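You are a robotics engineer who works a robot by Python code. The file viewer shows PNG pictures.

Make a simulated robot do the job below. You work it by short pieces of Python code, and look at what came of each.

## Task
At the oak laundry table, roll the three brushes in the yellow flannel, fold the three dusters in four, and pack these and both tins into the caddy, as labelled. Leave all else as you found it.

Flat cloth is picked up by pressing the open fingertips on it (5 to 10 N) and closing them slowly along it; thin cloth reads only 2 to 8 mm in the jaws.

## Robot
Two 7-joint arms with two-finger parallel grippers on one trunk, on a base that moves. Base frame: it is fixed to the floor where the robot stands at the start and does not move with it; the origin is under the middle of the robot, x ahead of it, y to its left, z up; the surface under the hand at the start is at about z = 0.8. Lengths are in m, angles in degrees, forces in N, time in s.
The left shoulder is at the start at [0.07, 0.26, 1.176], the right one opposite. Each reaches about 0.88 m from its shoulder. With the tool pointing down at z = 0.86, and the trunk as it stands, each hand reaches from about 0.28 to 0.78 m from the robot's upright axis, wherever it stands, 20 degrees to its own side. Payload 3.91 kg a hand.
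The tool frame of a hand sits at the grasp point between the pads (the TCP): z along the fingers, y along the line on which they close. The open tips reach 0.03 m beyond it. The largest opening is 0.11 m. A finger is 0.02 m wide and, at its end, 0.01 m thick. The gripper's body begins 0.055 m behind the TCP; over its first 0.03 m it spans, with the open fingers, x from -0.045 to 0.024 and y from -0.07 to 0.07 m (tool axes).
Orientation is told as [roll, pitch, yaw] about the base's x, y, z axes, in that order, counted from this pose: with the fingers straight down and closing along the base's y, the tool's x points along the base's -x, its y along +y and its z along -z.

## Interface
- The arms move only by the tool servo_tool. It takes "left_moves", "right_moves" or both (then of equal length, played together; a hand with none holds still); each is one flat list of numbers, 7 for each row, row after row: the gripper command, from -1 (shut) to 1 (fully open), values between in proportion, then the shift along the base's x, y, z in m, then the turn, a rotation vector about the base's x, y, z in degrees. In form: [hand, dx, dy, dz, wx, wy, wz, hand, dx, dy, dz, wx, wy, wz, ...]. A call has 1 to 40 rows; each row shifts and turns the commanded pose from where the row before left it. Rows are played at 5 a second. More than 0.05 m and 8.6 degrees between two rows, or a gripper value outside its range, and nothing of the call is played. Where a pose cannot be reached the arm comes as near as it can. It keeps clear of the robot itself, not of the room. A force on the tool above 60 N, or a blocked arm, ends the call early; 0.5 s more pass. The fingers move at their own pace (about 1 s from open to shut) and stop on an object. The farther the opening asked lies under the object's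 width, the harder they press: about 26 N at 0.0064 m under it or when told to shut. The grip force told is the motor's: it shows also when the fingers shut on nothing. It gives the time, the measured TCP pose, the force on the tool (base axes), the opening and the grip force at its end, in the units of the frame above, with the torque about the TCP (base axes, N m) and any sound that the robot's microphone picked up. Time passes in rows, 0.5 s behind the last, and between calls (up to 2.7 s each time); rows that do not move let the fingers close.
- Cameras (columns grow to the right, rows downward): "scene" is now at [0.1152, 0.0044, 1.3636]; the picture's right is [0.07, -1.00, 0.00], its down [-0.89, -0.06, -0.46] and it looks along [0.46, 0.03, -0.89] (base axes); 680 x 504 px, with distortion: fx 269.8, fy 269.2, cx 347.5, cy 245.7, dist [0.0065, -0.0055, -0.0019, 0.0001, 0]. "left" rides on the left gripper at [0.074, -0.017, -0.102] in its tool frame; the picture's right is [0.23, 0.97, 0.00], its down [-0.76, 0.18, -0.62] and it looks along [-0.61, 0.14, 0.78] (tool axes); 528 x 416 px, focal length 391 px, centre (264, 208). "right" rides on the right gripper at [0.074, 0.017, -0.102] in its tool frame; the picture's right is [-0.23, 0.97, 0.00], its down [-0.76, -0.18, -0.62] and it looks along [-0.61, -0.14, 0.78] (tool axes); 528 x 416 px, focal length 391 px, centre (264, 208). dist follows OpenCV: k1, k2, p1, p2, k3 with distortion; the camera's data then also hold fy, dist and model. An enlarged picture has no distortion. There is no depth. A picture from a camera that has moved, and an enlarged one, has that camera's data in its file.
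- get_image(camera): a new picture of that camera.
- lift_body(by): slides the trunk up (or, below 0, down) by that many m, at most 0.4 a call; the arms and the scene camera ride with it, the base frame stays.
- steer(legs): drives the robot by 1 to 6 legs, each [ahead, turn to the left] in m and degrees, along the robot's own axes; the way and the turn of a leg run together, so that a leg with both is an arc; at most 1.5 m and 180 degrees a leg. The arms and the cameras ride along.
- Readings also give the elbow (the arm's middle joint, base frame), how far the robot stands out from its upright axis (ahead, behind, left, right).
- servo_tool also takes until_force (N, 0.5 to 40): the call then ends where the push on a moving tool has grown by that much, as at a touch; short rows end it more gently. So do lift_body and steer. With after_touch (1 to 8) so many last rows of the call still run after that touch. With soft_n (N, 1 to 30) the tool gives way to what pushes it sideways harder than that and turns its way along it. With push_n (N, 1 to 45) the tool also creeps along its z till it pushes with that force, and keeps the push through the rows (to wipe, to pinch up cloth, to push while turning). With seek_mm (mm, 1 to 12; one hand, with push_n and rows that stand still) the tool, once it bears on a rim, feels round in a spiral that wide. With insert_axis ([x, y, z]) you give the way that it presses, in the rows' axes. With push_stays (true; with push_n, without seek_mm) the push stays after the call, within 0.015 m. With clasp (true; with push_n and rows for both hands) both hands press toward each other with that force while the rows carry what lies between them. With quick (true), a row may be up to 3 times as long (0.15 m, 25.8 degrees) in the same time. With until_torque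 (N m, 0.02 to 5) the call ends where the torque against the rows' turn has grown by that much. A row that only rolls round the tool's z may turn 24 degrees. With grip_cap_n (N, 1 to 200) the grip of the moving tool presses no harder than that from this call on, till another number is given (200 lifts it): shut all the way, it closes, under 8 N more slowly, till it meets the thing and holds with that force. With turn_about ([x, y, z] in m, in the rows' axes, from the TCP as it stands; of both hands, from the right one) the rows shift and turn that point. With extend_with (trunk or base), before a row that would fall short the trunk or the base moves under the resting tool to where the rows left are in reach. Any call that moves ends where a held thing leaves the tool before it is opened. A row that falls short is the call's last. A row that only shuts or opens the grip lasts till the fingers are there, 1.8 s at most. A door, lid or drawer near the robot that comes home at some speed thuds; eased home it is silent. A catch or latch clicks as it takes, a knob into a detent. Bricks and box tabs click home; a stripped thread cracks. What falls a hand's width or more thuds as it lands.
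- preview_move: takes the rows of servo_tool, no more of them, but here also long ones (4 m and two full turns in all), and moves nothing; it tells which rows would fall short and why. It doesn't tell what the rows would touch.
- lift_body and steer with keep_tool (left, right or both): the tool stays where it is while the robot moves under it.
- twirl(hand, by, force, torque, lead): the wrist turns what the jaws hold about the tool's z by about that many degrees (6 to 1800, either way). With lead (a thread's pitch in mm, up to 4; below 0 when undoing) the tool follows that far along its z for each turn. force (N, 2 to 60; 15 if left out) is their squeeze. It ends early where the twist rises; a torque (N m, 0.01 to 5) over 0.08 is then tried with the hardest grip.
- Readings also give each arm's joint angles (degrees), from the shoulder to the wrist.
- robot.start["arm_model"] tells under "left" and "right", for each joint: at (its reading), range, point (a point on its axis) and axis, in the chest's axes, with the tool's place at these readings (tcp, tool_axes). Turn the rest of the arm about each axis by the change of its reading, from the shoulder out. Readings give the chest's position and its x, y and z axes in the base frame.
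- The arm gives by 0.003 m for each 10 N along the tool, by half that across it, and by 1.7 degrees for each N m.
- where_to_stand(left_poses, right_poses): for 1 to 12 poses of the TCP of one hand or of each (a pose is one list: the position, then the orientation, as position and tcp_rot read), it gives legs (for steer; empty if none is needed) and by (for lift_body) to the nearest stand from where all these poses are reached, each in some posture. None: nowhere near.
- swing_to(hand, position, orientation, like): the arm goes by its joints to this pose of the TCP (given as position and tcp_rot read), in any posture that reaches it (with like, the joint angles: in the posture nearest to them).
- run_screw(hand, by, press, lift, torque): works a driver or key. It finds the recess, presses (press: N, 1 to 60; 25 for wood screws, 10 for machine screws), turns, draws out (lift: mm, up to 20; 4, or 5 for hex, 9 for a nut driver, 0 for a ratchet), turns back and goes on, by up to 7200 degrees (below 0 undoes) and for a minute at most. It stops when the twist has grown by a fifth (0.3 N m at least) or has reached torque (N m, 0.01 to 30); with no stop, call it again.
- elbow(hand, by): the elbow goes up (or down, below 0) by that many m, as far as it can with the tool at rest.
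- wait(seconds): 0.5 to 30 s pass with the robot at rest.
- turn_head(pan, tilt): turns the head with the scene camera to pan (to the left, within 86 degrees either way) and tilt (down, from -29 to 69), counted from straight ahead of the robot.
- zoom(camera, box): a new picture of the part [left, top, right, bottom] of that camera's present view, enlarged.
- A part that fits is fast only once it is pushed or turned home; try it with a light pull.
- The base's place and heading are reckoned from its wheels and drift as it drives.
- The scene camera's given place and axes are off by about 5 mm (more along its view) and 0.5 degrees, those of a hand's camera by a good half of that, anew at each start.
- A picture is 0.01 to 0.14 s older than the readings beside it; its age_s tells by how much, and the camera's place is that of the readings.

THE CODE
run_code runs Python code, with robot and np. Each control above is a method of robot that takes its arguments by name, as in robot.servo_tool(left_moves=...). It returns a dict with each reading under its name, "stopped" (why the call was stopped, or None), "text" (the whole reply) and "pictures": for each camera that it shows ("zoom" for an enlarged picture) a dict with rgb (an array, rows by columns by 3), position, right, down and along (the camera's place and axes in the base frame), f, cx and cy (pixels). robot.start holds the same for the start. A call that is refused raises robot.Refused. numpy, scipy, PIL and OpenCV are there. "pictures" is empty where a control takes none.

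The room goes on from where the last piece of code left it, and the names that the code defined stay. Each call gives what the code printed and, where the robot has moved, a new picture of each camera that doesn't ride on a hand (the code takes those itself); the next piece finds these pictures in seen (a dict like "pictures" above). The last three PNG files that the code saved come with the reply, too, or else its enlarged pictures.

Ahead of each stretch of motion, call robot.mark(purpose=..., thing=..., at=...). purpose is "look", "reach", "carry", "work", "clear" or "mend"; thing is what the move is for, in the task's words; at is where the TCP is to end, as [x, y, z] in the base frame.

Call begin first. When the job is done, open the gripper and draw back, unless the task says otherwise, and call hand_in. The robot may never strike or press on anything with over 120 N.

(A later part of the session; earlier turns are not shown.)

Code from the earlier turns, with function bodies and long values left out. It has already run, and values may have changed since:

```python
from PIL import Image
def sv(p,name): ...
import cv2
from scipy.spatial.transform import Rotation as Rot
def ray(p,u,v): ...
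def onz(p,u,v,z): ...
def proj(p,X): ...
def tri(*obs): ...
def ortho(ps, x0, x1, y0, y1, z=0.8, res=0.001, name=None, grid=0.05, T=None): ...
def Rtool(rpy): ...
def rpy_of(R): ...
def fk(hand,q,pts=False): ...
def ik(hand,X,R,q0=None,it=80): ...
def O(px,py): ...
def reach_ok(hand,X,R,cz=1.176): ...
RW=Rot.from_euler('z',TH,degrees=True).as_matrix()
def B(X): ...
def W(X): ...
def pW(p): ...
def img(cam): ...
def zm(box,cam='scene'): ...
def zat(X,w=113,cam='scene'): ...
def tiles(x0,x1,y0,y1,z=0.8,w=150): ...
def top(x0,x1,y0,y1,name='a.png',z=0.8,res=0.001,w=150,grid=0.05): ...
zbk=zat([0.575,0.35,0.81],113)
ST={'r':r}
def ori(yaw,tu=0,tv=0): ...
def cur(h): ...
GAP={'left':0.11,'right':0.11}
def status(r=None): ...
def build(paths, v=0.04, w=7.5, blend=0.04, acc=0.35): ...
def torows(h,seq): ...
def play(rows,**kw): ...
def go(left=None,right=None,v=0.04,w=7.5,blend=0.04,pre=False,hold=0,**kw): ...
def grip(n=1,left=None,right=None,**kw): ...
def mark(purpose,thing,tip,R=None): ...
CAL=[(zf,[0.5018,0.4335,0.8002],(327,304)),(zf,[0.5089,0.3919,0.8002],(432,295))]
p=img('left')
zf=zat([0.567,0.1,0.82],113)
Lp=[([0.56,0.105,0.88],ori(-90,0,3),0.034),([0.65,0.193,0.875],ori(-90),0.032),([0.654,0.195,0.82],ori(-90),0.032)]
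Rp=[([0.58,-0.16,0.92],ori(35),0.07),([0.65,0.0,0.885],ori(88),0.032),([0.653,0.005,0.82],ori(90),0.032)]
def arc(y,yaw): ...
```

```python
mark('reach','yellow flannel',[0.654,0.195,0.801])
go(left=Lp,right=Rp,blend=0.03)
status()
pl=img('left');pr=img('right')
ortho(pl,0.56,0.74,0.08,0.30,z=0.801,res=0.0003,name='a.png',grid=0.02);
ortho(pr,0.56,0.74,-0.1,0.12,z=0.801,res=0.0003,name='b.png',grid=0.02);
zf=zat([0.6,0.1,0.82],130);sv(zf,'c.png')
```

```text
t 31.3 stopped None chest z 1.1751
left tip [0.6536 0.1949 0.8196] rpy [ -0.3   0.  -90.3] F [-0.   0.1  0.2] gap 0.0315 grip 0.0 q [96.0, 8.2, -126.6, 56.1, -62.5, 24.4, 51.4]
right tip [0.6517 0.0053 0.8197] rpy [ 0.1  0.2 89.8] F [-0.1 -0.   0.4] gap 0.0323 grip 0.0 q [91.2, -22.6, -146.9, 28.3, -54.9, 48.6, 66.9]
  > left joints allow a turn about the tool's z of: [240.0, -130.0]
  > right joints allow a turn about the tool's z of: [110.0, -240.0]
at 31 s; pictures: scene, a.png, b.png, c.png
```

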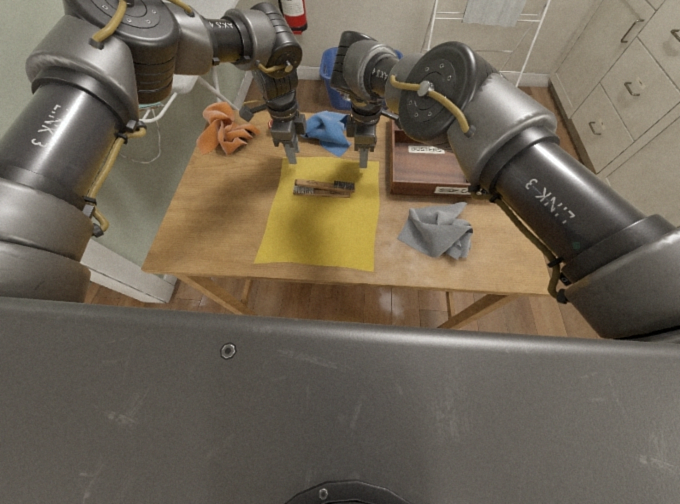

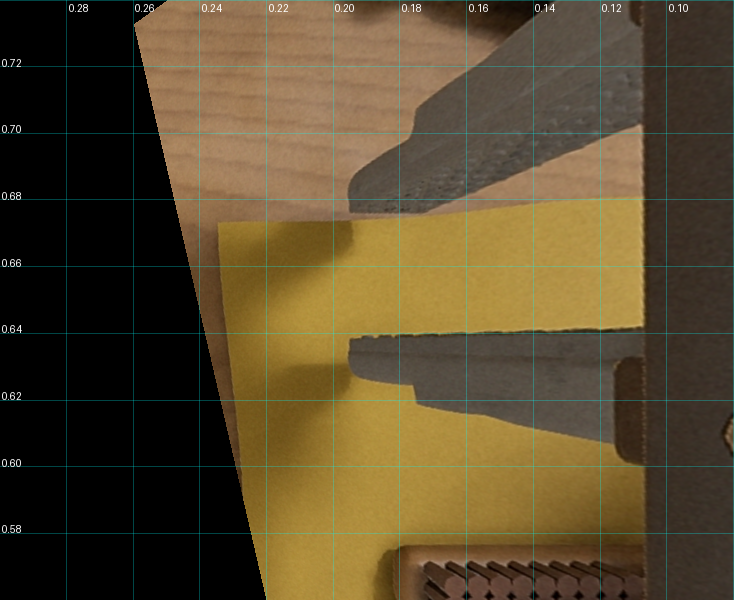

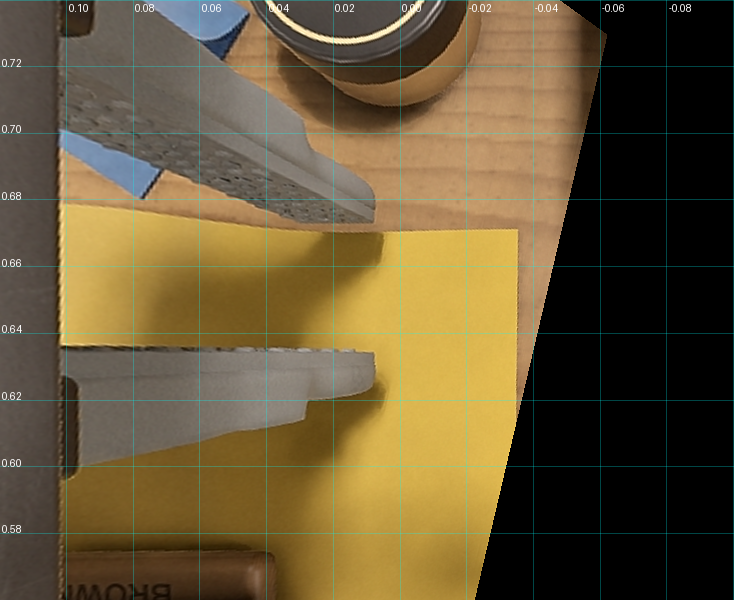

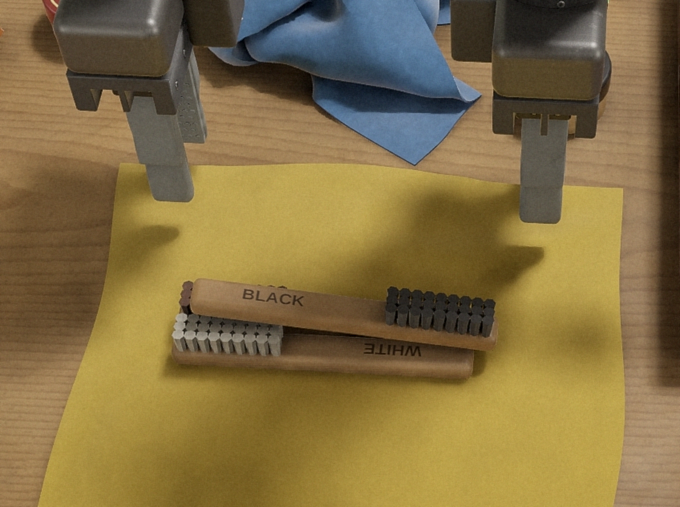

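```python
CAL.append((zf,[0.6536-0.0158-0.01,0.2049,0.8196],(152,200)));CAL.append((zf,[0.6517-0.016-0.01,-0.0047,0.8197],(561,221)))
go(left=[([0.6535,0.195,0.8025],ori(-90),None,0.015)],right=[([0.650,0.005,0.8025],ori(90),None,0.015)])
def pinch(shifts,f=6,n=6,settle=3):
    # shifts: {hand: W-vector total shift while closing}
    rows={}
    for h,s in shifts.items():
        g0=GAP[h];rr=[[g0/0.055-1,0,0,0,0,0,0]]*settle
        for i in range(n):
            rr.append([g0*(1-(i+1)/n)/0.055-1]+list(RW@np.array(s,float)/n)+[0,0,0])
        rr.append([-1,0,0,0,0,0,0])
        rows[h]=np.array(rr)
    return play(rows,push_n=f,grip_cap_n=200)
mark('work','yellow flannel',[0.638,0.195,0.801])
pinch({'left':[-0.015,0,0],'right':[-0.015,0,0]})
status()
pl=img('left');pr=img('right');sv(pl,'a.png');sv(pr,'b.png')
zf=zat([0.6,0.1,0.82],130);sv(zf,'c.png')
```

```text
t 34.6 stopped None chest z 1.1745
left tip [0.6393 0.1949 0.8012] rpy [  0.6  -0.1 -89.7] F [ 1.5 -1.   6.5] gap 0.0017 grip 25.9 q [94.7, 11.1, -124.2, 62.2, -61.3, 18.6, 54.7]
right tip [0.6363 0.0047 0.801 ] rpy [-0.4 -0.3 90.3] F [1.2 0.4 4.3] gap 0.0019 grip 26.3 q [90.4, -18.9, -134.4, 34.0, -60.9, 35.6, 62.4]
  > left joints allow a turn about the tool's z of: [240.0, -130.0]
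  > right joints allow a turn about the tool's z of: [120.0, -250.0]
at 37 s; pictures: scene, a.png, b.png, c.png
```

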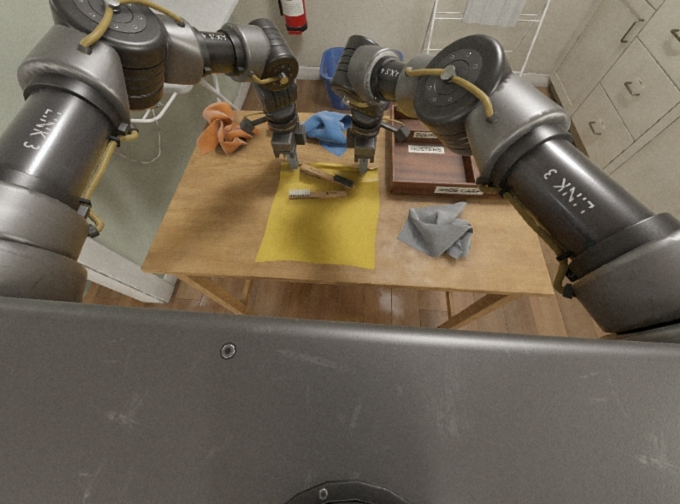

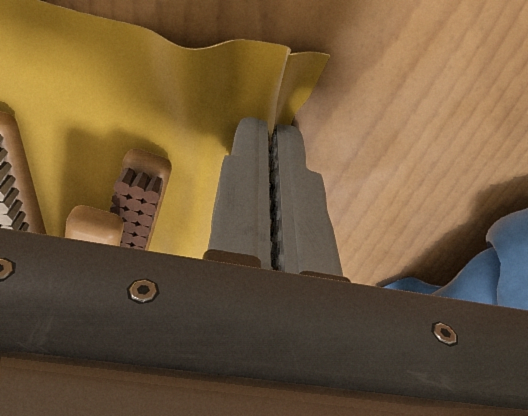

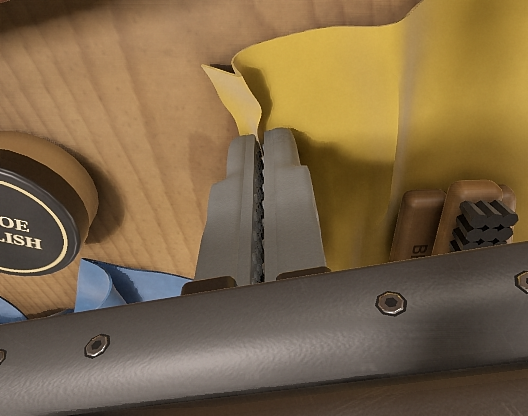

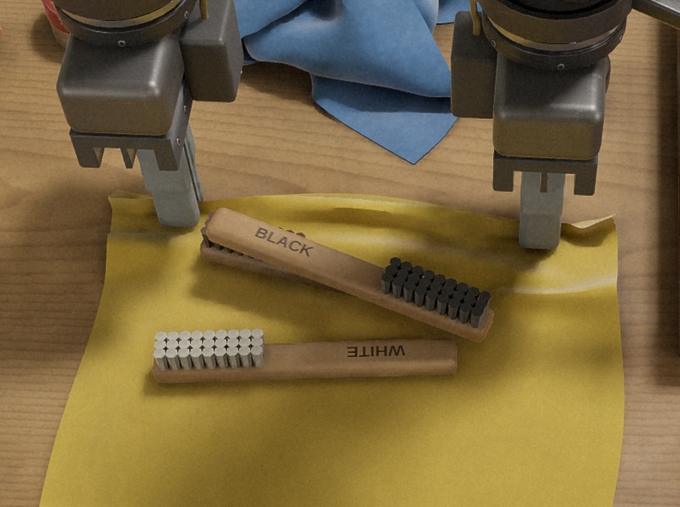

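```python
zf2=zat([0.6,0.1,0.82],130);sv(zf2,'a.png')
d=np.abs(zf2['rgb'].astype(int)-zf['rgb'].astype(int)).sum(2);print((cv2.blur(d.astype(np.float32),(5,5))>40).sum())
ortho(zf2,0.46,0.70,-0.06,0.26,z=0.811,res=0.0004,name='b.png',grid=0.02);
pl=img('left');pr=img('right')
Image.fromarray(np.hstack([pl['rgb'],pr['rgb']])).save('c.png')
```

```text
28781
at 38 s; pictures: a.png, b.png, c.png
```

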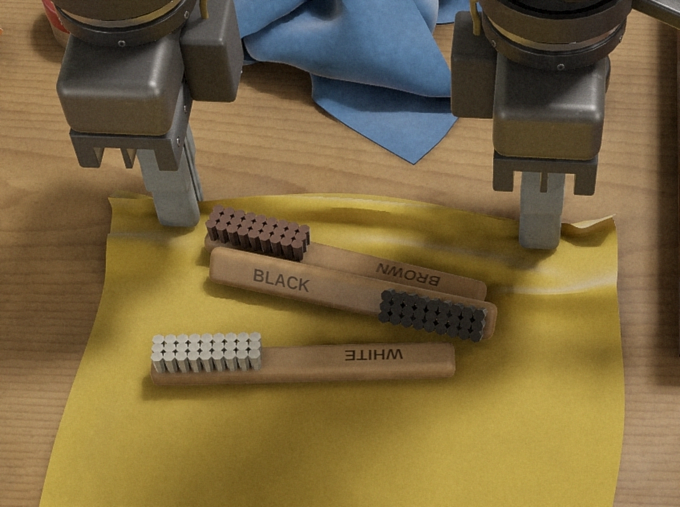

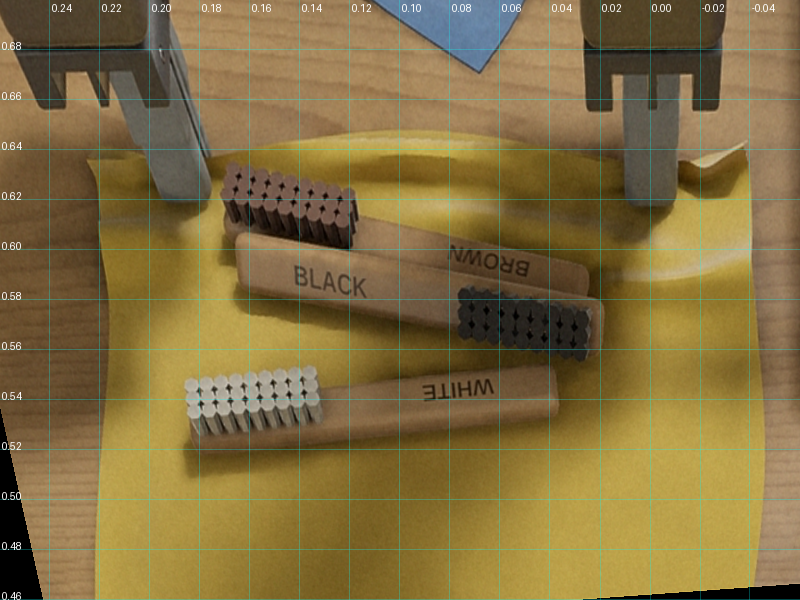

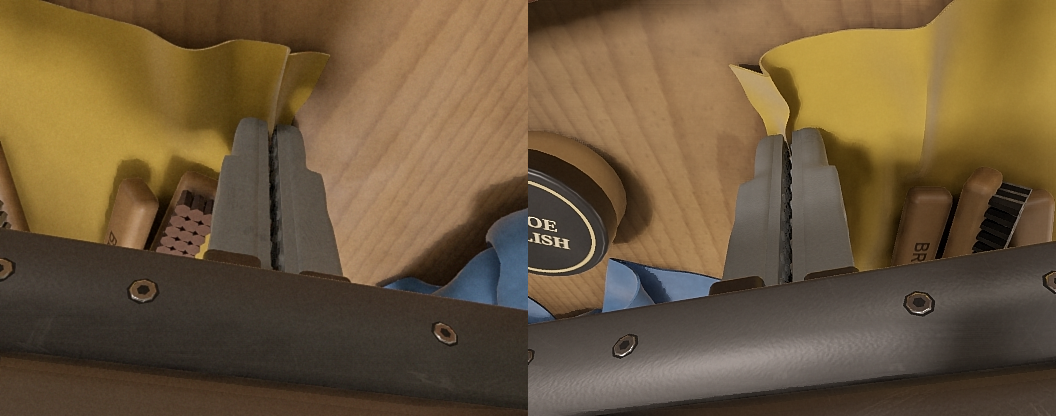

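```python
mark('work','yellow flannel',[0.565,0.195,0.882])
def both(wps,yl=0.195,yr=0.005,**kw):
    Lw=[];Rw=[]
    for wp in wps:
        u,z,t=wp[:3];rest=tuple(wp[3:])
        Lw.append(([u,yl,z],ori(-90,t))+rest);Rw.append(([u,yr,z],ori(90,t))+rest)
    return go(left=Lw,right=Rw,**kw)
both([(0.634,0.828,0),(0.605,0.865,6),(0.568,0.882,12)],v=0.012,blend=0.02,hold=2)
status()
zf=zat([0.58,0.1,0.83],130);sv(zf,'a.png')
pl=img('left');pr=img('right')
Image.fromarray(np.hstack([pl['rgb'],pr['rgb']])).save('b.png')
```

```text
t 40.6 stopped None chest z 1.1752
left tip [0.5675 0.1949 0.8787] rpy [ 11.5   0.  -90.1] F [ 0.2  0.2 -0.1] gap 0.0017 grip 25.7 q [105.2, 24.4, -117.0, 102.1, -64.2, -1.8, 76.1]
right tip [0.5676 0.0051 0.8792] rpy [-11.7   0.3  89.8] F [ 0.4 -0.1 -0.1] gap 0.0017 grip 25.4 q [102.4, -3.7, -112.6, 82.8, -68.0, 3.5, 87.4]
  > left joints allow a turn about the tool's z of: [250.0, -100.0]
  > right joints allow a turn about the tool's z of: [90.0, -280.0]
at 41 s; pictures: scene, a.png, b.png
```

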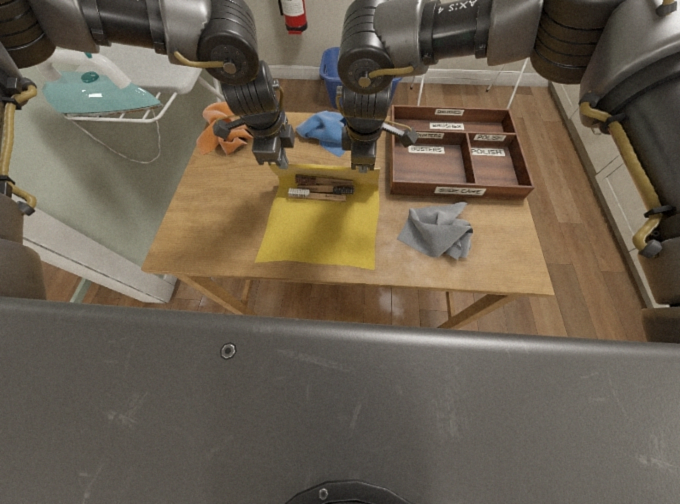

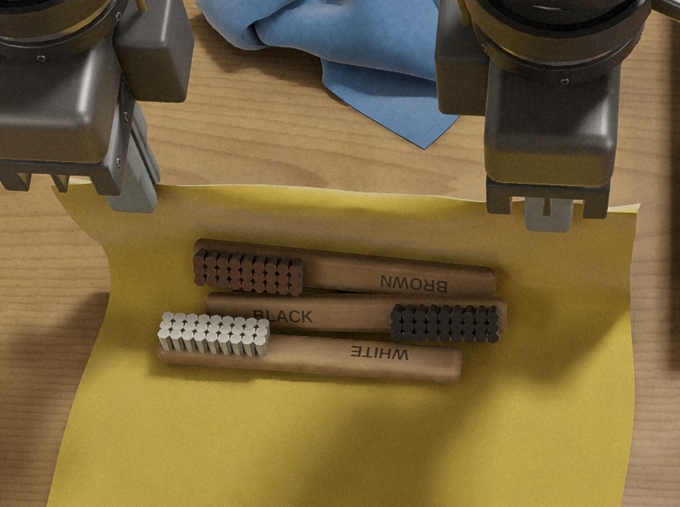

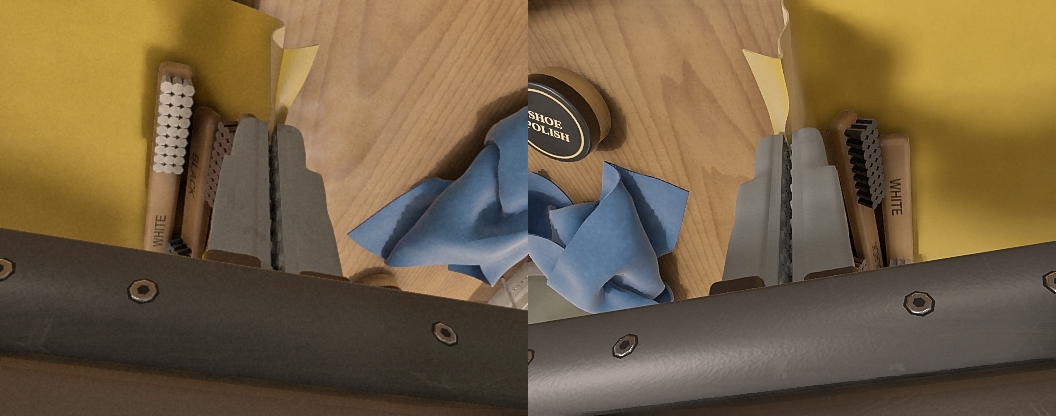

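```python
print('white W',tri((zf,404,353),(pr,898-528,184)), 'white E',tri((zf,354,351),(pl,161,217)))
print('black tuft',tri((zf,495,319),(pr,864-528,119)))
print('BLACK B',tri((zf,258,316),(pl,199,157)))
print('white ends',onz(zf,158,355,0.811),onz(zf,461,362,0.811),onz(pl,178,63,0.811),onz(pr,895-528,135,0.811))
T=top(0.30,0.66,-0.08,0.30,name='a.png',res=0.0005,z=0.801,grid=0.02)
```

```text
white W (array([0.5302, 0.0665, 0.8221]), [0.0019, 0.0019]) white E (array([0.5375, 0.0918, 0.8078]), [0.0012, 0.0012])
black tuft (array([0.5449, 0.0225, 0.8301]), [0.0007, 0.0007])
BLACK B (array([0.5557, 0.1412, 0.8084]), [0.0006, 0.0006])
white ends [0.5271 0.1854 0.811 ] [0.5336 0.0384 0.811 ] [0.538  0.1961 0.811 ] [0.5313 0.0433 0.811 ]
at 41 s; pictures: a.png
```

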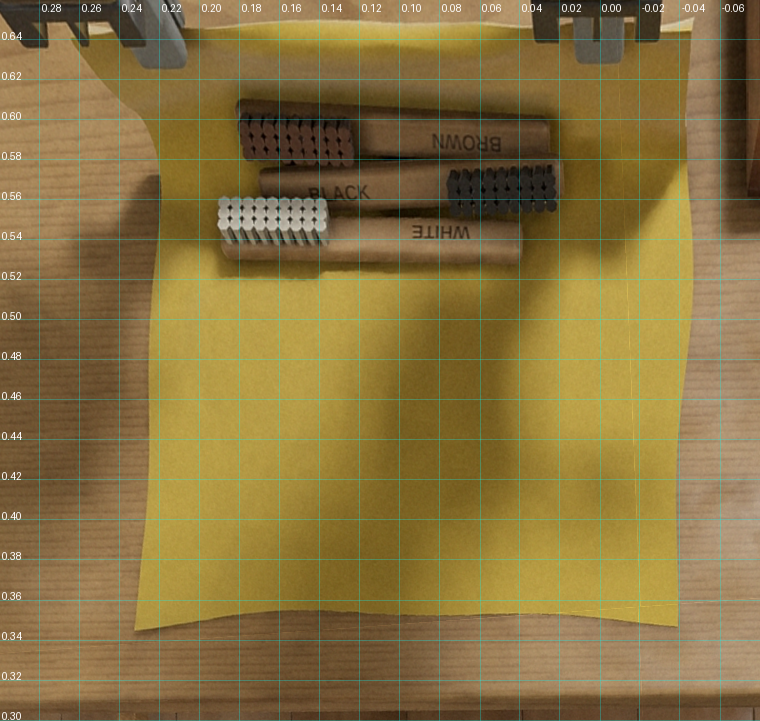

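```python
mark('work','yellow flannel',[0.526,0.195,0.846],ori(-90,30))
both([(0.545,0.872,22),(0.526,0.846,30)],v=0.011,blend=0.02,hold=2,yr=0.003)
status()
def look(X,w=130):
    global zf,pl,pr
    zf=zat(X,w);sv(zf,'a.png')
    pl=img('left');pr=img('right')
    Image.fromarray(np.hstack([pl['rgb'],pr['rgb']])).save('b.png')
look([0.55,0.1,0.83])
```

```text
t 43.0 stopped None chest z 1.1752
left tip [0.5255 0.1952 0.8458] rpy [ 30.    0.1 -90.1] F [ 0.2 -0.8  0.2] gap 0.0017 grip 25.8 q [100.3, 25.1, -121.0, 123.5, -65.1, -36.1, 94.9]
right tip [0.5261 0.0034 0.8461] rpy [-29.6   0.   90.3] F [0.7 0.6 0.9] gap 0.0017 grip 26.0 q [99.7, -6.3, -116.6, 103.9, -71.1, -25.0, 110.6]
  > left joints allow a turn about the tool's z of: [270.0, -80.0]
  > right joints allow a turn about the tool's z of: [60.0, -210.0]
at 45 s; pictures: scene, a.png, b.png
```

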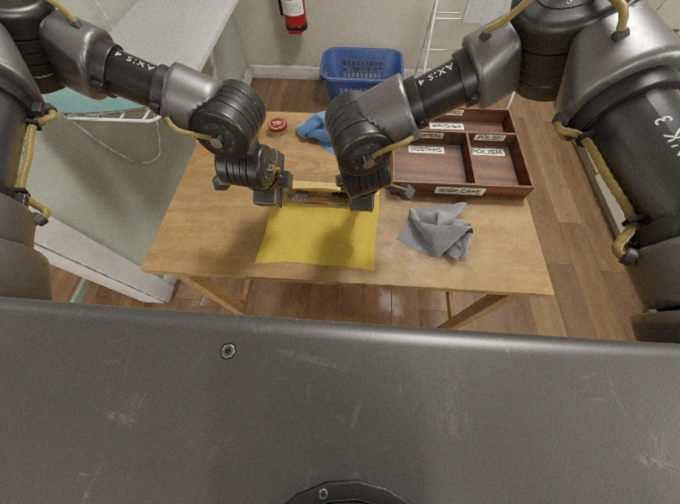

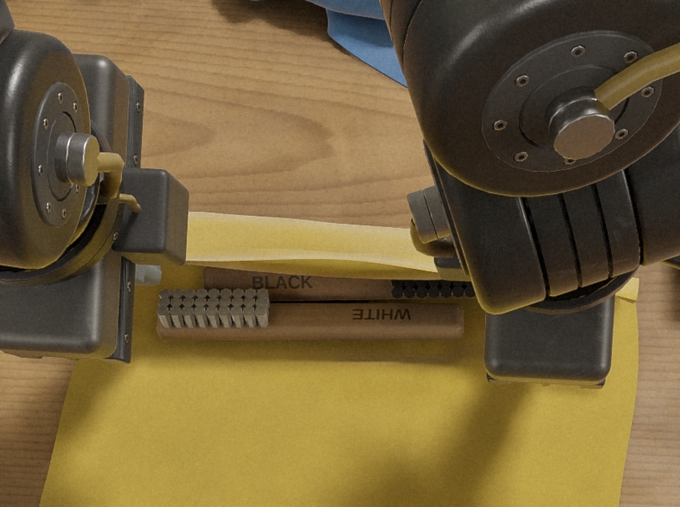

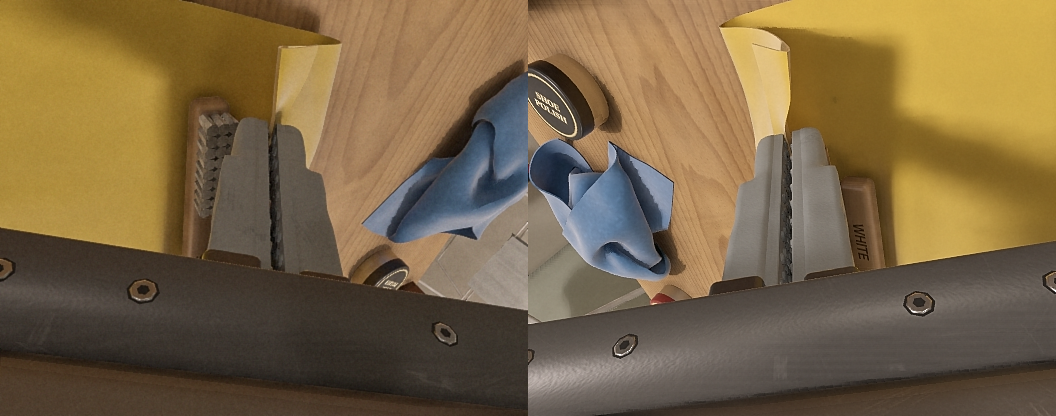

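```python
print('white ends',onz(pl,207,99,0.811),onz(pr,857-528,178,0.811))
mark('work','yellow flannel',[0.511,0.195,0.833],ori(-90,36))
both([(0.516,0.842,33),(0.511,0.833,36)],v=0.008,blend=0.01,hold=1,yr=0.002)
status()
look([0.52,0.1,0.82],150)
print(onz(zf,340,400,0.801))
```

```text
white ends [0.5175 0.1968 0.811 ] [0.5183 0.0424 0.811 ]
t 46.8 stopped None chest z 1.1751
left tip [0.5112 0.1946 0.8332] rpy [ 35.9   0.2 -90.1] F [ 0.2 -1.6  0.3] gap 0.0017 grip 26.4 q [97.7, 21.8, -124.5, 127.9, -69.1, -47.9, 105.0]
right tip [0.5109 0.0018 0.8325] rpy [-36.2   0.   90.1] F [1.1 1.7 0.8] gap 0.0017 grip 25.5 q [98.4, -11.1, -121.0, 108.3, -75.1, -33.6, 122.6]
  > left joints allow a turn about the tool's z of: [280.0, -60.0]
  > right joints allow a turn about the tool's z of: [50.0, -170.0]
[0.4385 0.0919 0.801 ]
at 47 s; pictures: scene, a.png, b.png
```

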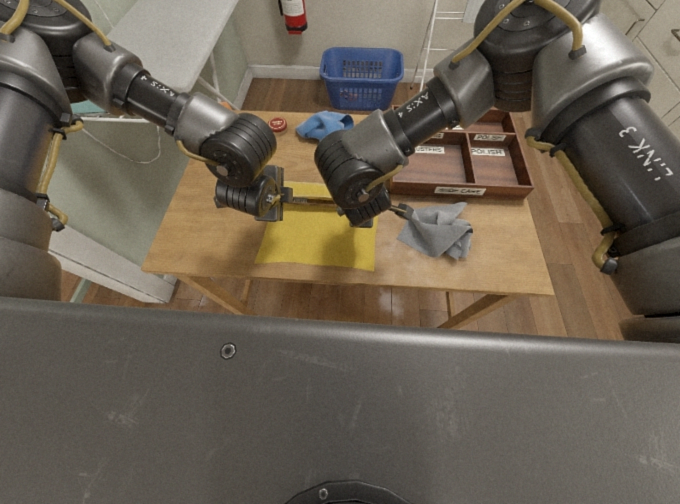

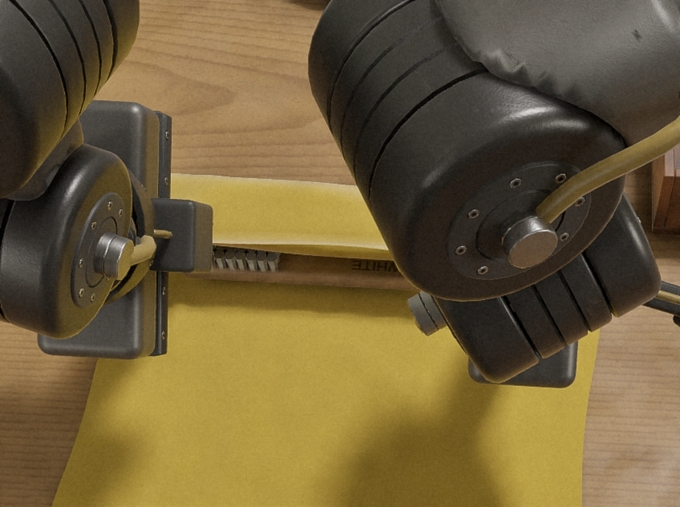

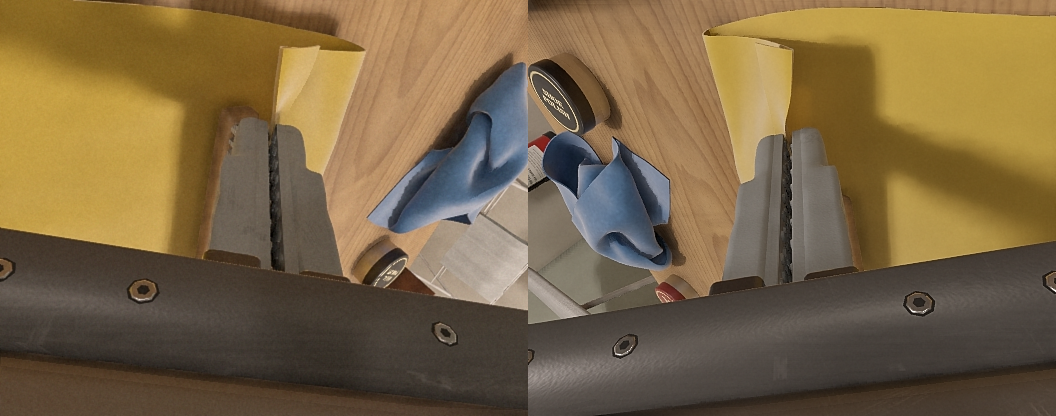

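```python
mark('clear','yellow flannel',[0.47,0.195,0.875],ori(-90,30))
both([(0.503,0.829,36,0.026)],v=0.004,yr=0.002,hold=1)
mark('reach','yellow flannel',[0.37,0.195,0.82])
both([(0.475,0.868,30,0.032,0.02),(0.39,0.865,5,0.032),(0.37,0.83,0,0.032)],v=0.035,blend=0.03,yr=0.005)
status()
look([0.50,0.1,0.82],150)
```

```text
t 50.3 stopped None chest z 1.1751
left tip [0.37   0.1948 0.83  ] rpy [  0.1   0.3 -89.9] F [ 0.  -0.1  0. ] gap 0.0308 grip 0.0 q [101.9, 24.7, -120.7, 134.0, -64.2, -9.3, 104.1]
right tip [0.3693 0.0054 0.8303] rpy [ 0.  -0.1 90. ] F [ 0.5 -0.3 -0.1] gap 0.0308 grip 0.0 q [98.9, -5.0, -111.4, 114.1, -66.1, -0.7, 117.5]
  > left joints allow a turn about the tool's z of: [270.0, -60.0]
  > right joints allow a turn about the tool's z of: [50.0, -290.0]
at 50 s; pictures: scene, a.png, b.png
```

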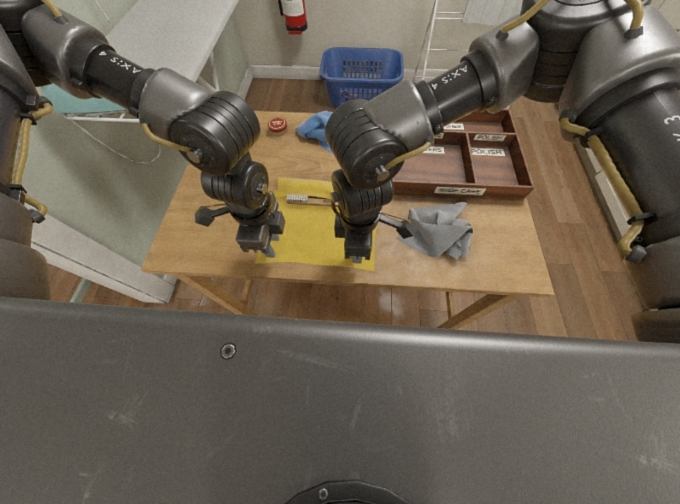

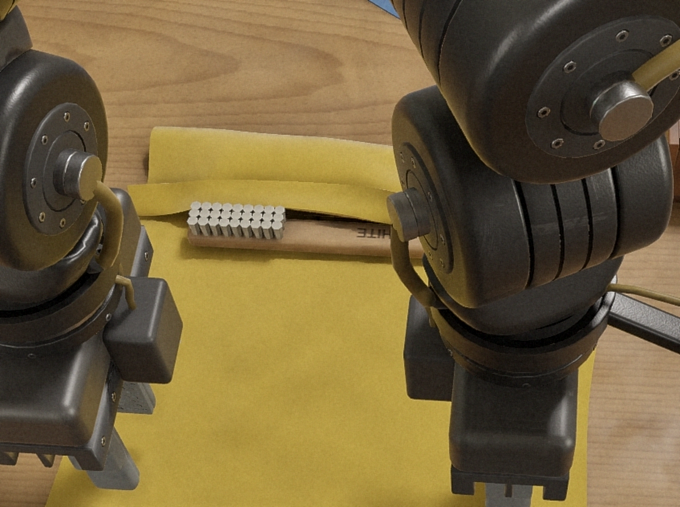

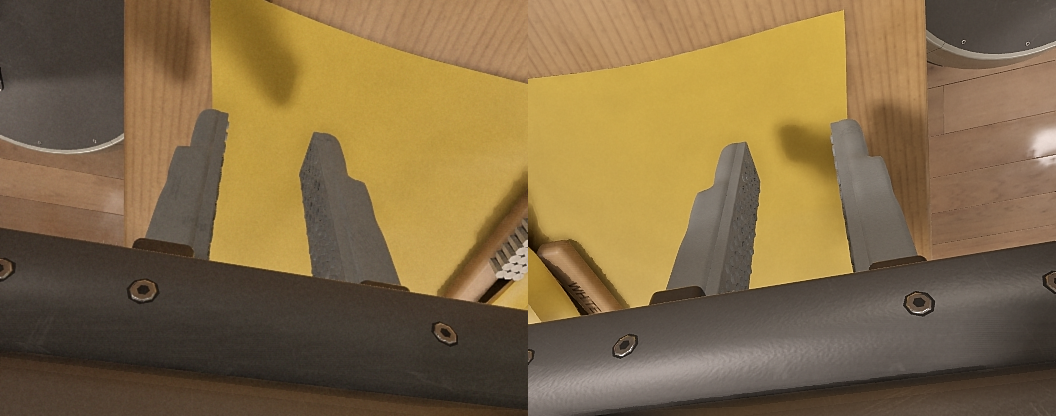

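```python
z1=zm([262,160,372,241]);sv(z1,'a.png')
z2=zm([0,200,170,334],'right');sv(z2,'b.png')
ortho([zf,z1],0.44,0.66,-0.06,0.28,z=0.815,res=0.0004,name='c.png',grid=0.02);
print(onz(pl,211,50,0.801),onz(pl,212,140,0.801),onz(pr,316,12,0.801),onz(pr,319,120,0.801))
```

```text
[0.3442 0.2155 0.801 ] [0.3506 0.1756 0.801 ] [ 0.34   -0.0305  0.801 ] [0.3451 0.0138 0.801 ]
at 50 s; pictures: a.png, b.png, c.png
```

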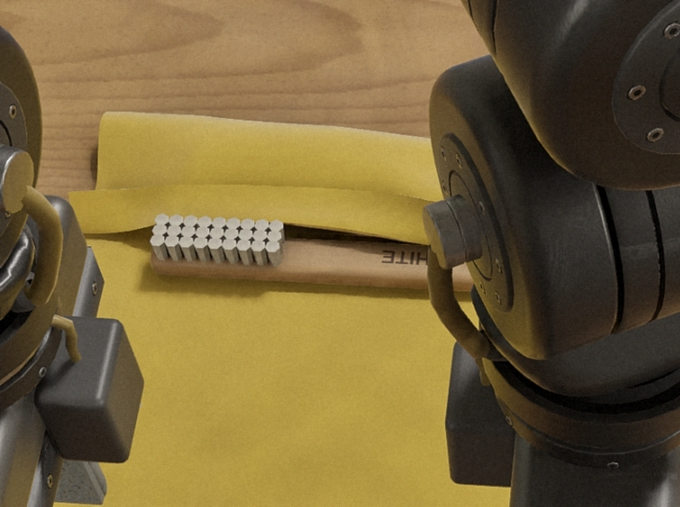

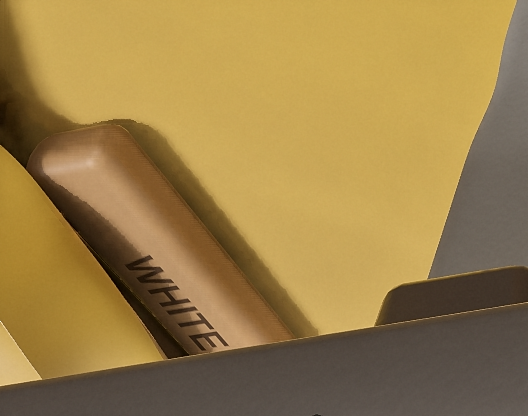

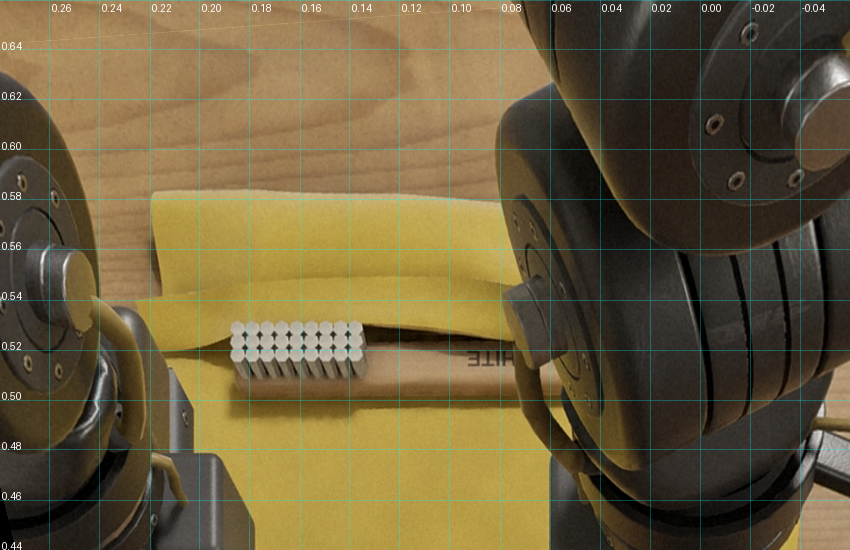

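```python
mark('mend','yellow flannel',[0.556,0.19,0.862])
both([(0.40,0.865,0,0.02),(0.556,0.868,0,0.0)],v=0.04,blend=0.04,yl=0.19,yr=0.012)
status()
look([0.54,0.1,0.82],113)
zl=zm([60,20,400,288],'left');zr=zm([128,20,468,288],'right')
Image.fromarray(np.hstack([zl['rgb'],zr['rgb']])).save('c.png')
```

```text
t 52.2 stopped None chest z 1.1756
left tip [0.556  0.1902 0.8681] rpy [  0.   -0.2 -90. ] F [-0.1 -0.   0. ] gap 0.0 grip 19.8 q [105.3, 20.1, -121.0, 92.9, -63.6, 13.2, 71.8]
right tip [0.5567 0.0123 0.8677] rpy [-0.1 -0.1 90.1] F [-0.  -0.2 -0.2] gap 0.0 grip 19.1 q [102.5, -7.5, -118.3, 72.5, -64.7, 20.6, 81.6]
  > left joints allow a turn about the tool's z of: [250.0, -100.0]
  > right joints allow a turn about the tool's z of: [100.0, -270.0]
at 52 s; pictures: scene, a.png, b.png, c.png
```

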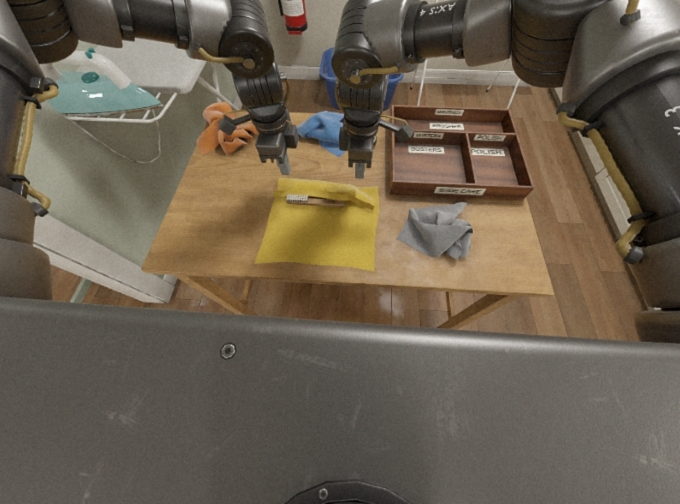

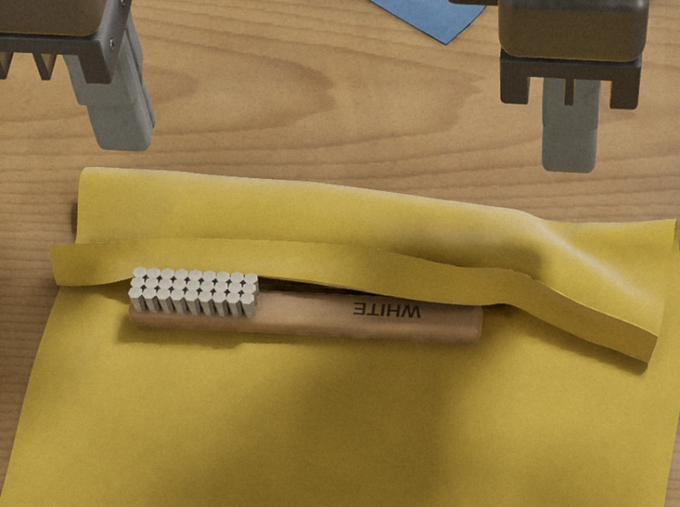

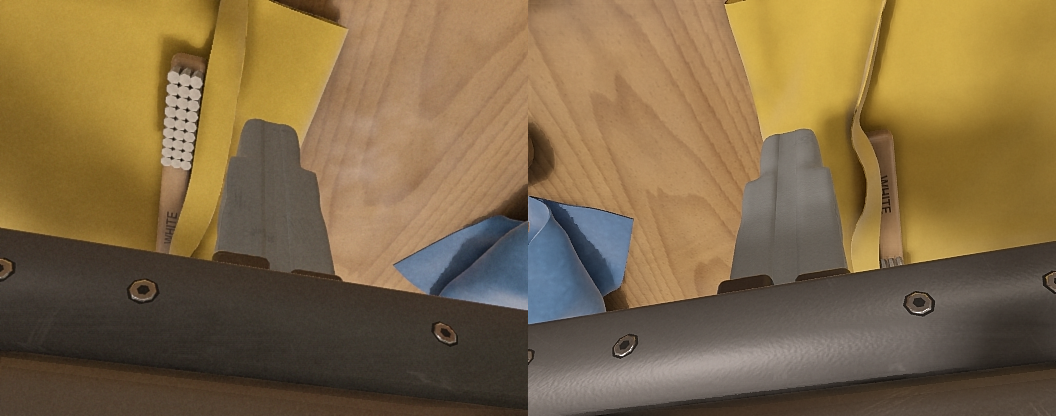

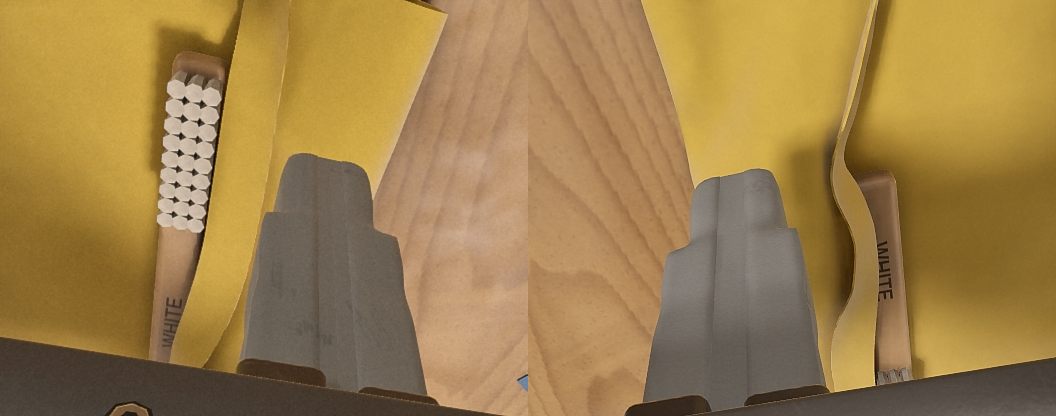

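```python
zn=zat([0.36,0.1,0.8],150);sv(zn,'a.png')
from scipy.optimize import least_squares
z31=CAL[4][0]
CAL+= [(zbk,[0.5685,0.3554,0.8105],(340,263)),(zbk,[0.5711,0.3309,0.810],(397,263)),(z31,[0.673,0.2343,0.801],(119,164)),(z31,[0.671,-0.035,0.801],(623,188)),
 (zf,[0.546,0.1902,0.8681],(122,150)),(zf,[0.5467,0.0123,0.8677],(569,172))]
for p,X,uv in CAL: print(np.round(proj(p,X)[0]-uv,1), round(p['f']))
```

```text
[-18.5  -1.3] 1625
[-22.6  -0.1] 1625
[-10.8   2.1] 1412
[-11.9   0.8] 1624
[-10.9   0.2] 1412
[-11.6   4.7] 1412
[-15.7   0.4] 1627
[-15.5  -0.3] 1627
[-10.3  -4.4] 1412
[-15.2   1.6] 1412
[-14.1   2.6] 1624
[-12.9   5.2] 1624
at 52 s; pictures: a.png
```

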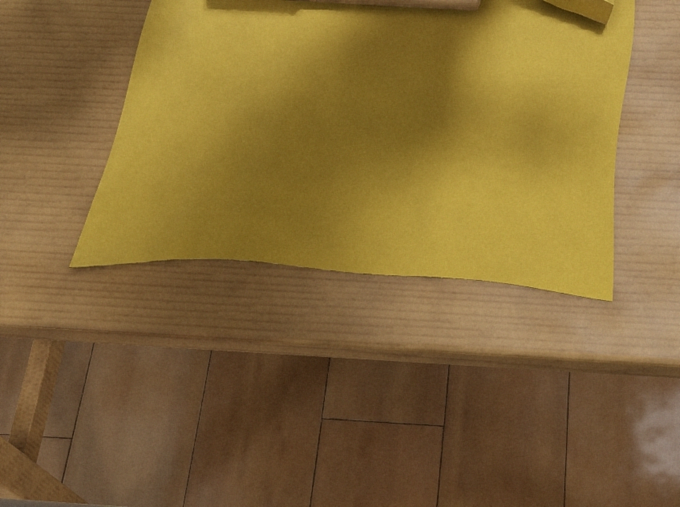

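```python
CAL.append((zn,[0.340,-0.0305,0.801],(612,301)))
def corr(p,c):
    q=dict(p);M=np.array([p['right'],p['down'],p['along']]).T
    q['position']=np.array(p['position'])+M@c[:3];M2=M@Rot.from_rotvec(c[3:]).as_matrix()
    q['right'],q['down'],q['along']=M2.T;return q
def res(c):
    o=[]
    for p,X,uv in CAL:o+=list((proj(corr(p,c),X)[0]-uv)/p['f']*0.7/0.0012)
    return np.r_[o,c[:3]/0.005,c[3:]/np.radians(0.5)]
CC=least_squares(res,np.zeros(6)).x;print(CC[:3],np.degrees(CC[3:]),np.round(res(CC)[:-6]*1.2,1))
def img(cam):
    p=pW(robot.get_image(camera=cam)['pictures'][cam]);return corr(p,CC) if cam=='scene' else p
def zm(box,cam='scene'):
    p=pW(robot.zoom(camera=cam,box=[int(round(b)) for b in box])['pictures']['zoom']);return corr(p,CC) if cam=='scene' else p
zfc=corr(zf,CC)
def curvetri(pa,uv,pb,poly):
    poly=np.array(poly,float);best=None
    for a,b in zip(poly[:-1],poly[1:]):
        for t in np.linspace(0,1,30):
            q=a+t*(b-a);X,e=tri((pa,*uv),(pb,*q))
            o1,d1=ray(pa,*uv);o2,d2=ray(pb,*q);n=np.cross(d1,d2);dd=abs((o2-o1)@n)/np.linalg.norm(n)
            if best is None or dd<best[0]:best=(dd,X)
    return best[1].round(4),round(best[0],4)
topE=[(50,245),(200,240),(300,241),(380,246),(440,262),(505,269),(570,298),(658,337)]
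botE=[(56,285),(100,285),(135,277),(260,276),(380,290),(470,304),(520,305),(580,337),(650,363)]
for uv in[(290,5),(284,80),(272,170),(255,260),(222,340)]:print('Ltop',curvetri(zl,uv,zfc,topE))
for uv in[(240,5),(228,70),(190,290)]:print('Lbot',curvetri(zl,uv,zfc,botE))
for uv in[(345,5),(325,75),(305,160),(325,250),(305,350)]:print('Rtop',curvetri(zr,uv,zfc,topE))
for uv in[(350,5),(330,85),(318,150),(347,250),(348,350)]:print('Rbot',curvetri(zr,uv,zfc,botE))
print('fold far left',tri((zfc,84,168),(zl,446,12)))
print('white',onz(zl,200,55,0.811),onz(zr,350,172,0.811))
```

```text
[-0.0022  0.0042 -0.0001] [ 0.2069 -0.3842  0.2905] [ 0.1  0.3 -2.   0.6  0.9 -0.2  1.2 -0.9  0.7 -0.1 -0.   0.7  0.4  0.8
  0.3  0.4  0.9 -1.9 -2.  -0.9  0.5  0.4  0.6  0.2 -1.7  0.7]
Ltop (array([0.5425, 0.2174, 0.8128]), np.float64(0.0001))
Ltop (array([0.5451, 0.1956, 0.8124]), np.float64(0.0002))
Ltop (array([0.5469, 0.1656, 0.8142]), np.float64(0.0003))
Ltop (array([0.5475, 0.1285, 0.8159]), np.float64(0.0003))
Ltop (array([0.5411, 0.0915, 0.8231]), np.float64(0.0003))
Lbot (array([0.5279, 0.2119, 0.804 ]), np.float64(0.0002))
Lbot (array([0.5277, 0.1942, 0.811 ]), np.float64(0.0002))
Lbot (array([0.5254, 0.1083, 0.8159]), np.float64(0.0001))
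Rtop (array([ 0.5125, -0.0117,  0.8191]), np.float64(0.0006))
Rtop (array([0.5201, 0.006 , 0.8201]), np.float64(0.0005))
Rtop (array([0.5297, 0.0307, 0.8229]), np.float64(0.0002))
Rtop (array([0.5279, 0.0609, 0.8314]), np.float64(0.0001))
Rtop (array([0.5407, 0.1133, 0.8241]), np.float64(0.0001))
Rbot (array([ 0.5091, -0.0069,  0.8048]), np.float64(0.0005))
Rbot (array([0.5176, 0.0145, 0.8071]), np.float64(0.0004))
Rbot (array([0.5243, 0.0348, 0.8101]), np.float64(0.0))
Rbot (array([0.5193, 0.0715, 0.8192]), np.float64(0.0))
Rbot (array([0.5235, 0.1215, 0.8199]), np.float64(0.0001))
fold far left (array([0.5864, 0.2263, 0.8112]), [0.001, 0.001])
white [0.5187 0.1968 0.811 ] [0.5146 0.045  0.811 ]
at 52 s; pictures: none, as the robot has not moved
```

```python
mark('mend','yellow flannel',[0.525,0.217,0.806])
go(left=[([0.539,0.217,0.84],ori(-90),0.032),([0.538,0.217,0.8055],None,None,0.015)],right=[([0.518,0.0,0.842],ori(84),0.03),([0.516,-0.001,0.808],None,None,0.015)],blend=0.015)
look([0.54,0.1,0.82],125)
Image.fromarray(np.hstack([pl['rgb'],pr['rgb']])).save('c.png')
go(left=[([0.526,0.217,0.8055],None,0.0)],right=[([0.516,-0.001,0.808],None,0.0)],v=0.004,hold=2)
status()
look([0.54,0.1,0.82],125)
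```

```text
t 55.1 stopped None chest z 1.1757
left tip [0.5259 0.2172 0.8055] rpy [  0.   -0.1 -90. ] F [0.3 0.  0.1] gap 0.0019 grip 2.6 q [99.0, 24.8, -122.5, 98.2, -60.4, 4.1, 72.0]
right tip [ 0.5162 -0.0008  0.808 ] rpy [ 0.   0.  83.9] F [-0.1  0.1 -0.2] gap 0.0017 grip 26.2 q [95.9, -3.8, -116.6, 82.1, -63.9, 9.4, 93.0]
  > left joints allow a turn about the tool's z of: [250.0, -100.0]
  > right joints allow a turn about the tool's z of: [80.0, -280.0]
at 55 s; pictures: scene, c.png, a.png, b.png
```

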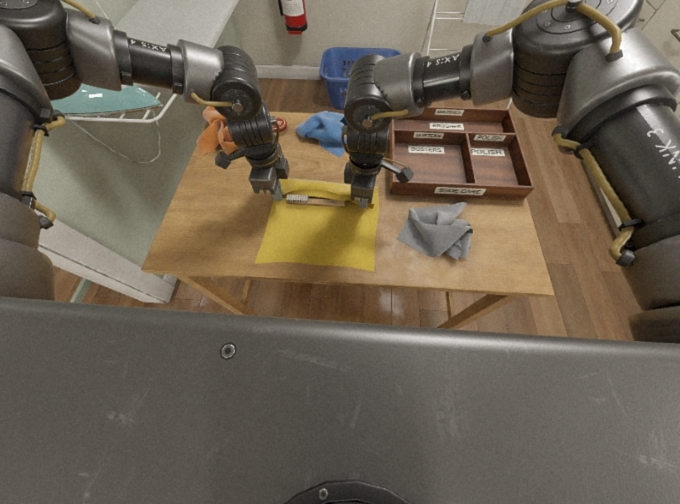

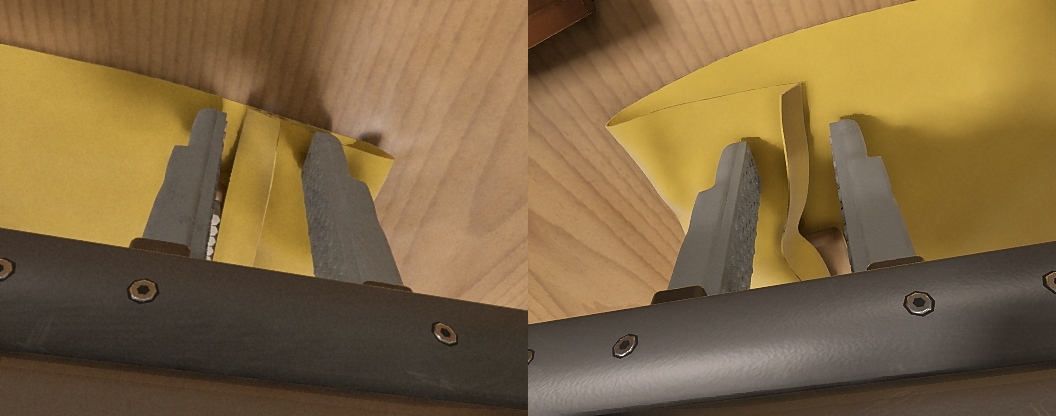

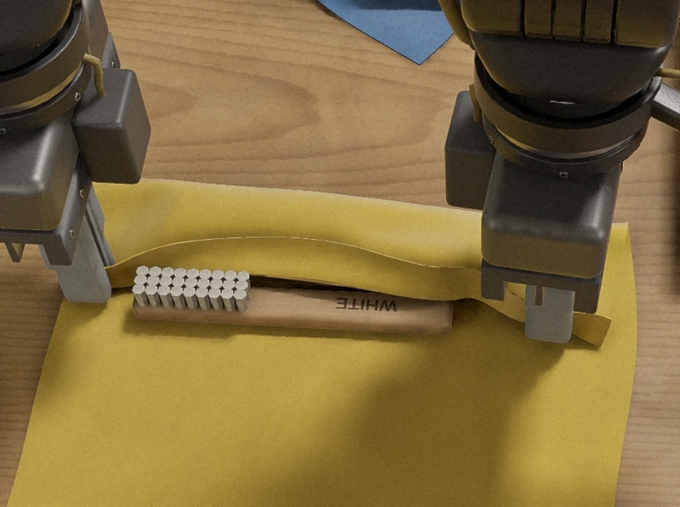

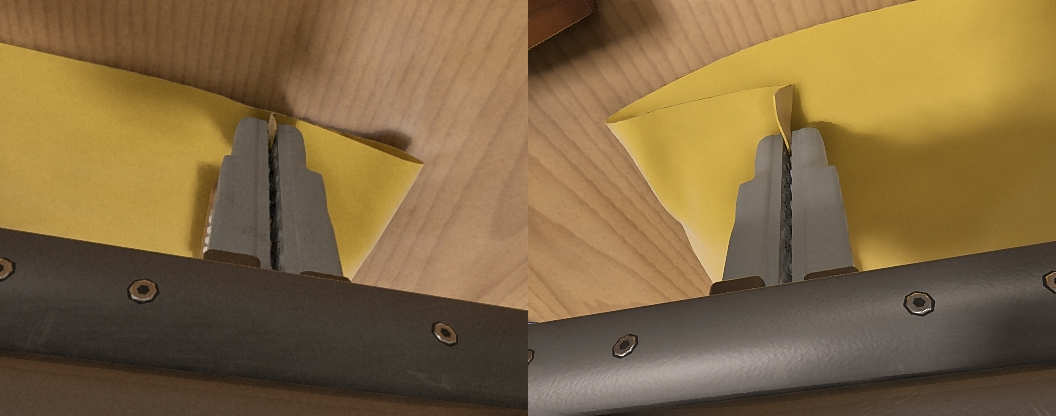

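```python
mark('work','yellow flannel',[0.497,0.217,0.826],ori(-90,42))
Lw=[([0.527,0.217,0.84],ori(-90,8),0),([0.508,0.218,0.846],ori(-90,28)),([0.497,0.218,0.83],ori(-90,42))]
Rw=[([0.519,0.0,0.838],ori(86,8),0),([0.504,-0.001,0.845],ori(90,28)),([0.493,-0.001,0.83],ori(90,42))]
go(left=Lw,right=Rw,v=0.012,blend=0.015,pre=True)
go(left=Lw,right=Rw,v=0.012,blend=0.015,hold=1)
status()
look([0.52,0.1,0.82],125)
```

```text
9 rows: every row is in reach
t 57.6 stopped None chest z 1.1749
left tip [0.497  0.2176 0.8302] rpy [ 41.7   0.2 -90. ] F [ 0.5 -0.   0.3] gap 0.0019 grip 2.6 q [97.9, 18.6, -133.2, 133.0, -72.8, -59.6, 117.7]
right tip [ 0.4927 -0.0016  0.8303] rpy [-41.5   0.   90.3] F [1.  0.2 1.1] gap 0.0017 grip 25.7 q [100.1, -18.1, -127.6, 113.1, -77.9, -37.5, 137.2]
  > left joints allow a turn about the tool's z of: [290.0, -50.0]
  > right joints allow a turn about the tool's z of: [30.0, -310.0]
at 58 s; pictures: scene, a.png, b.png
```

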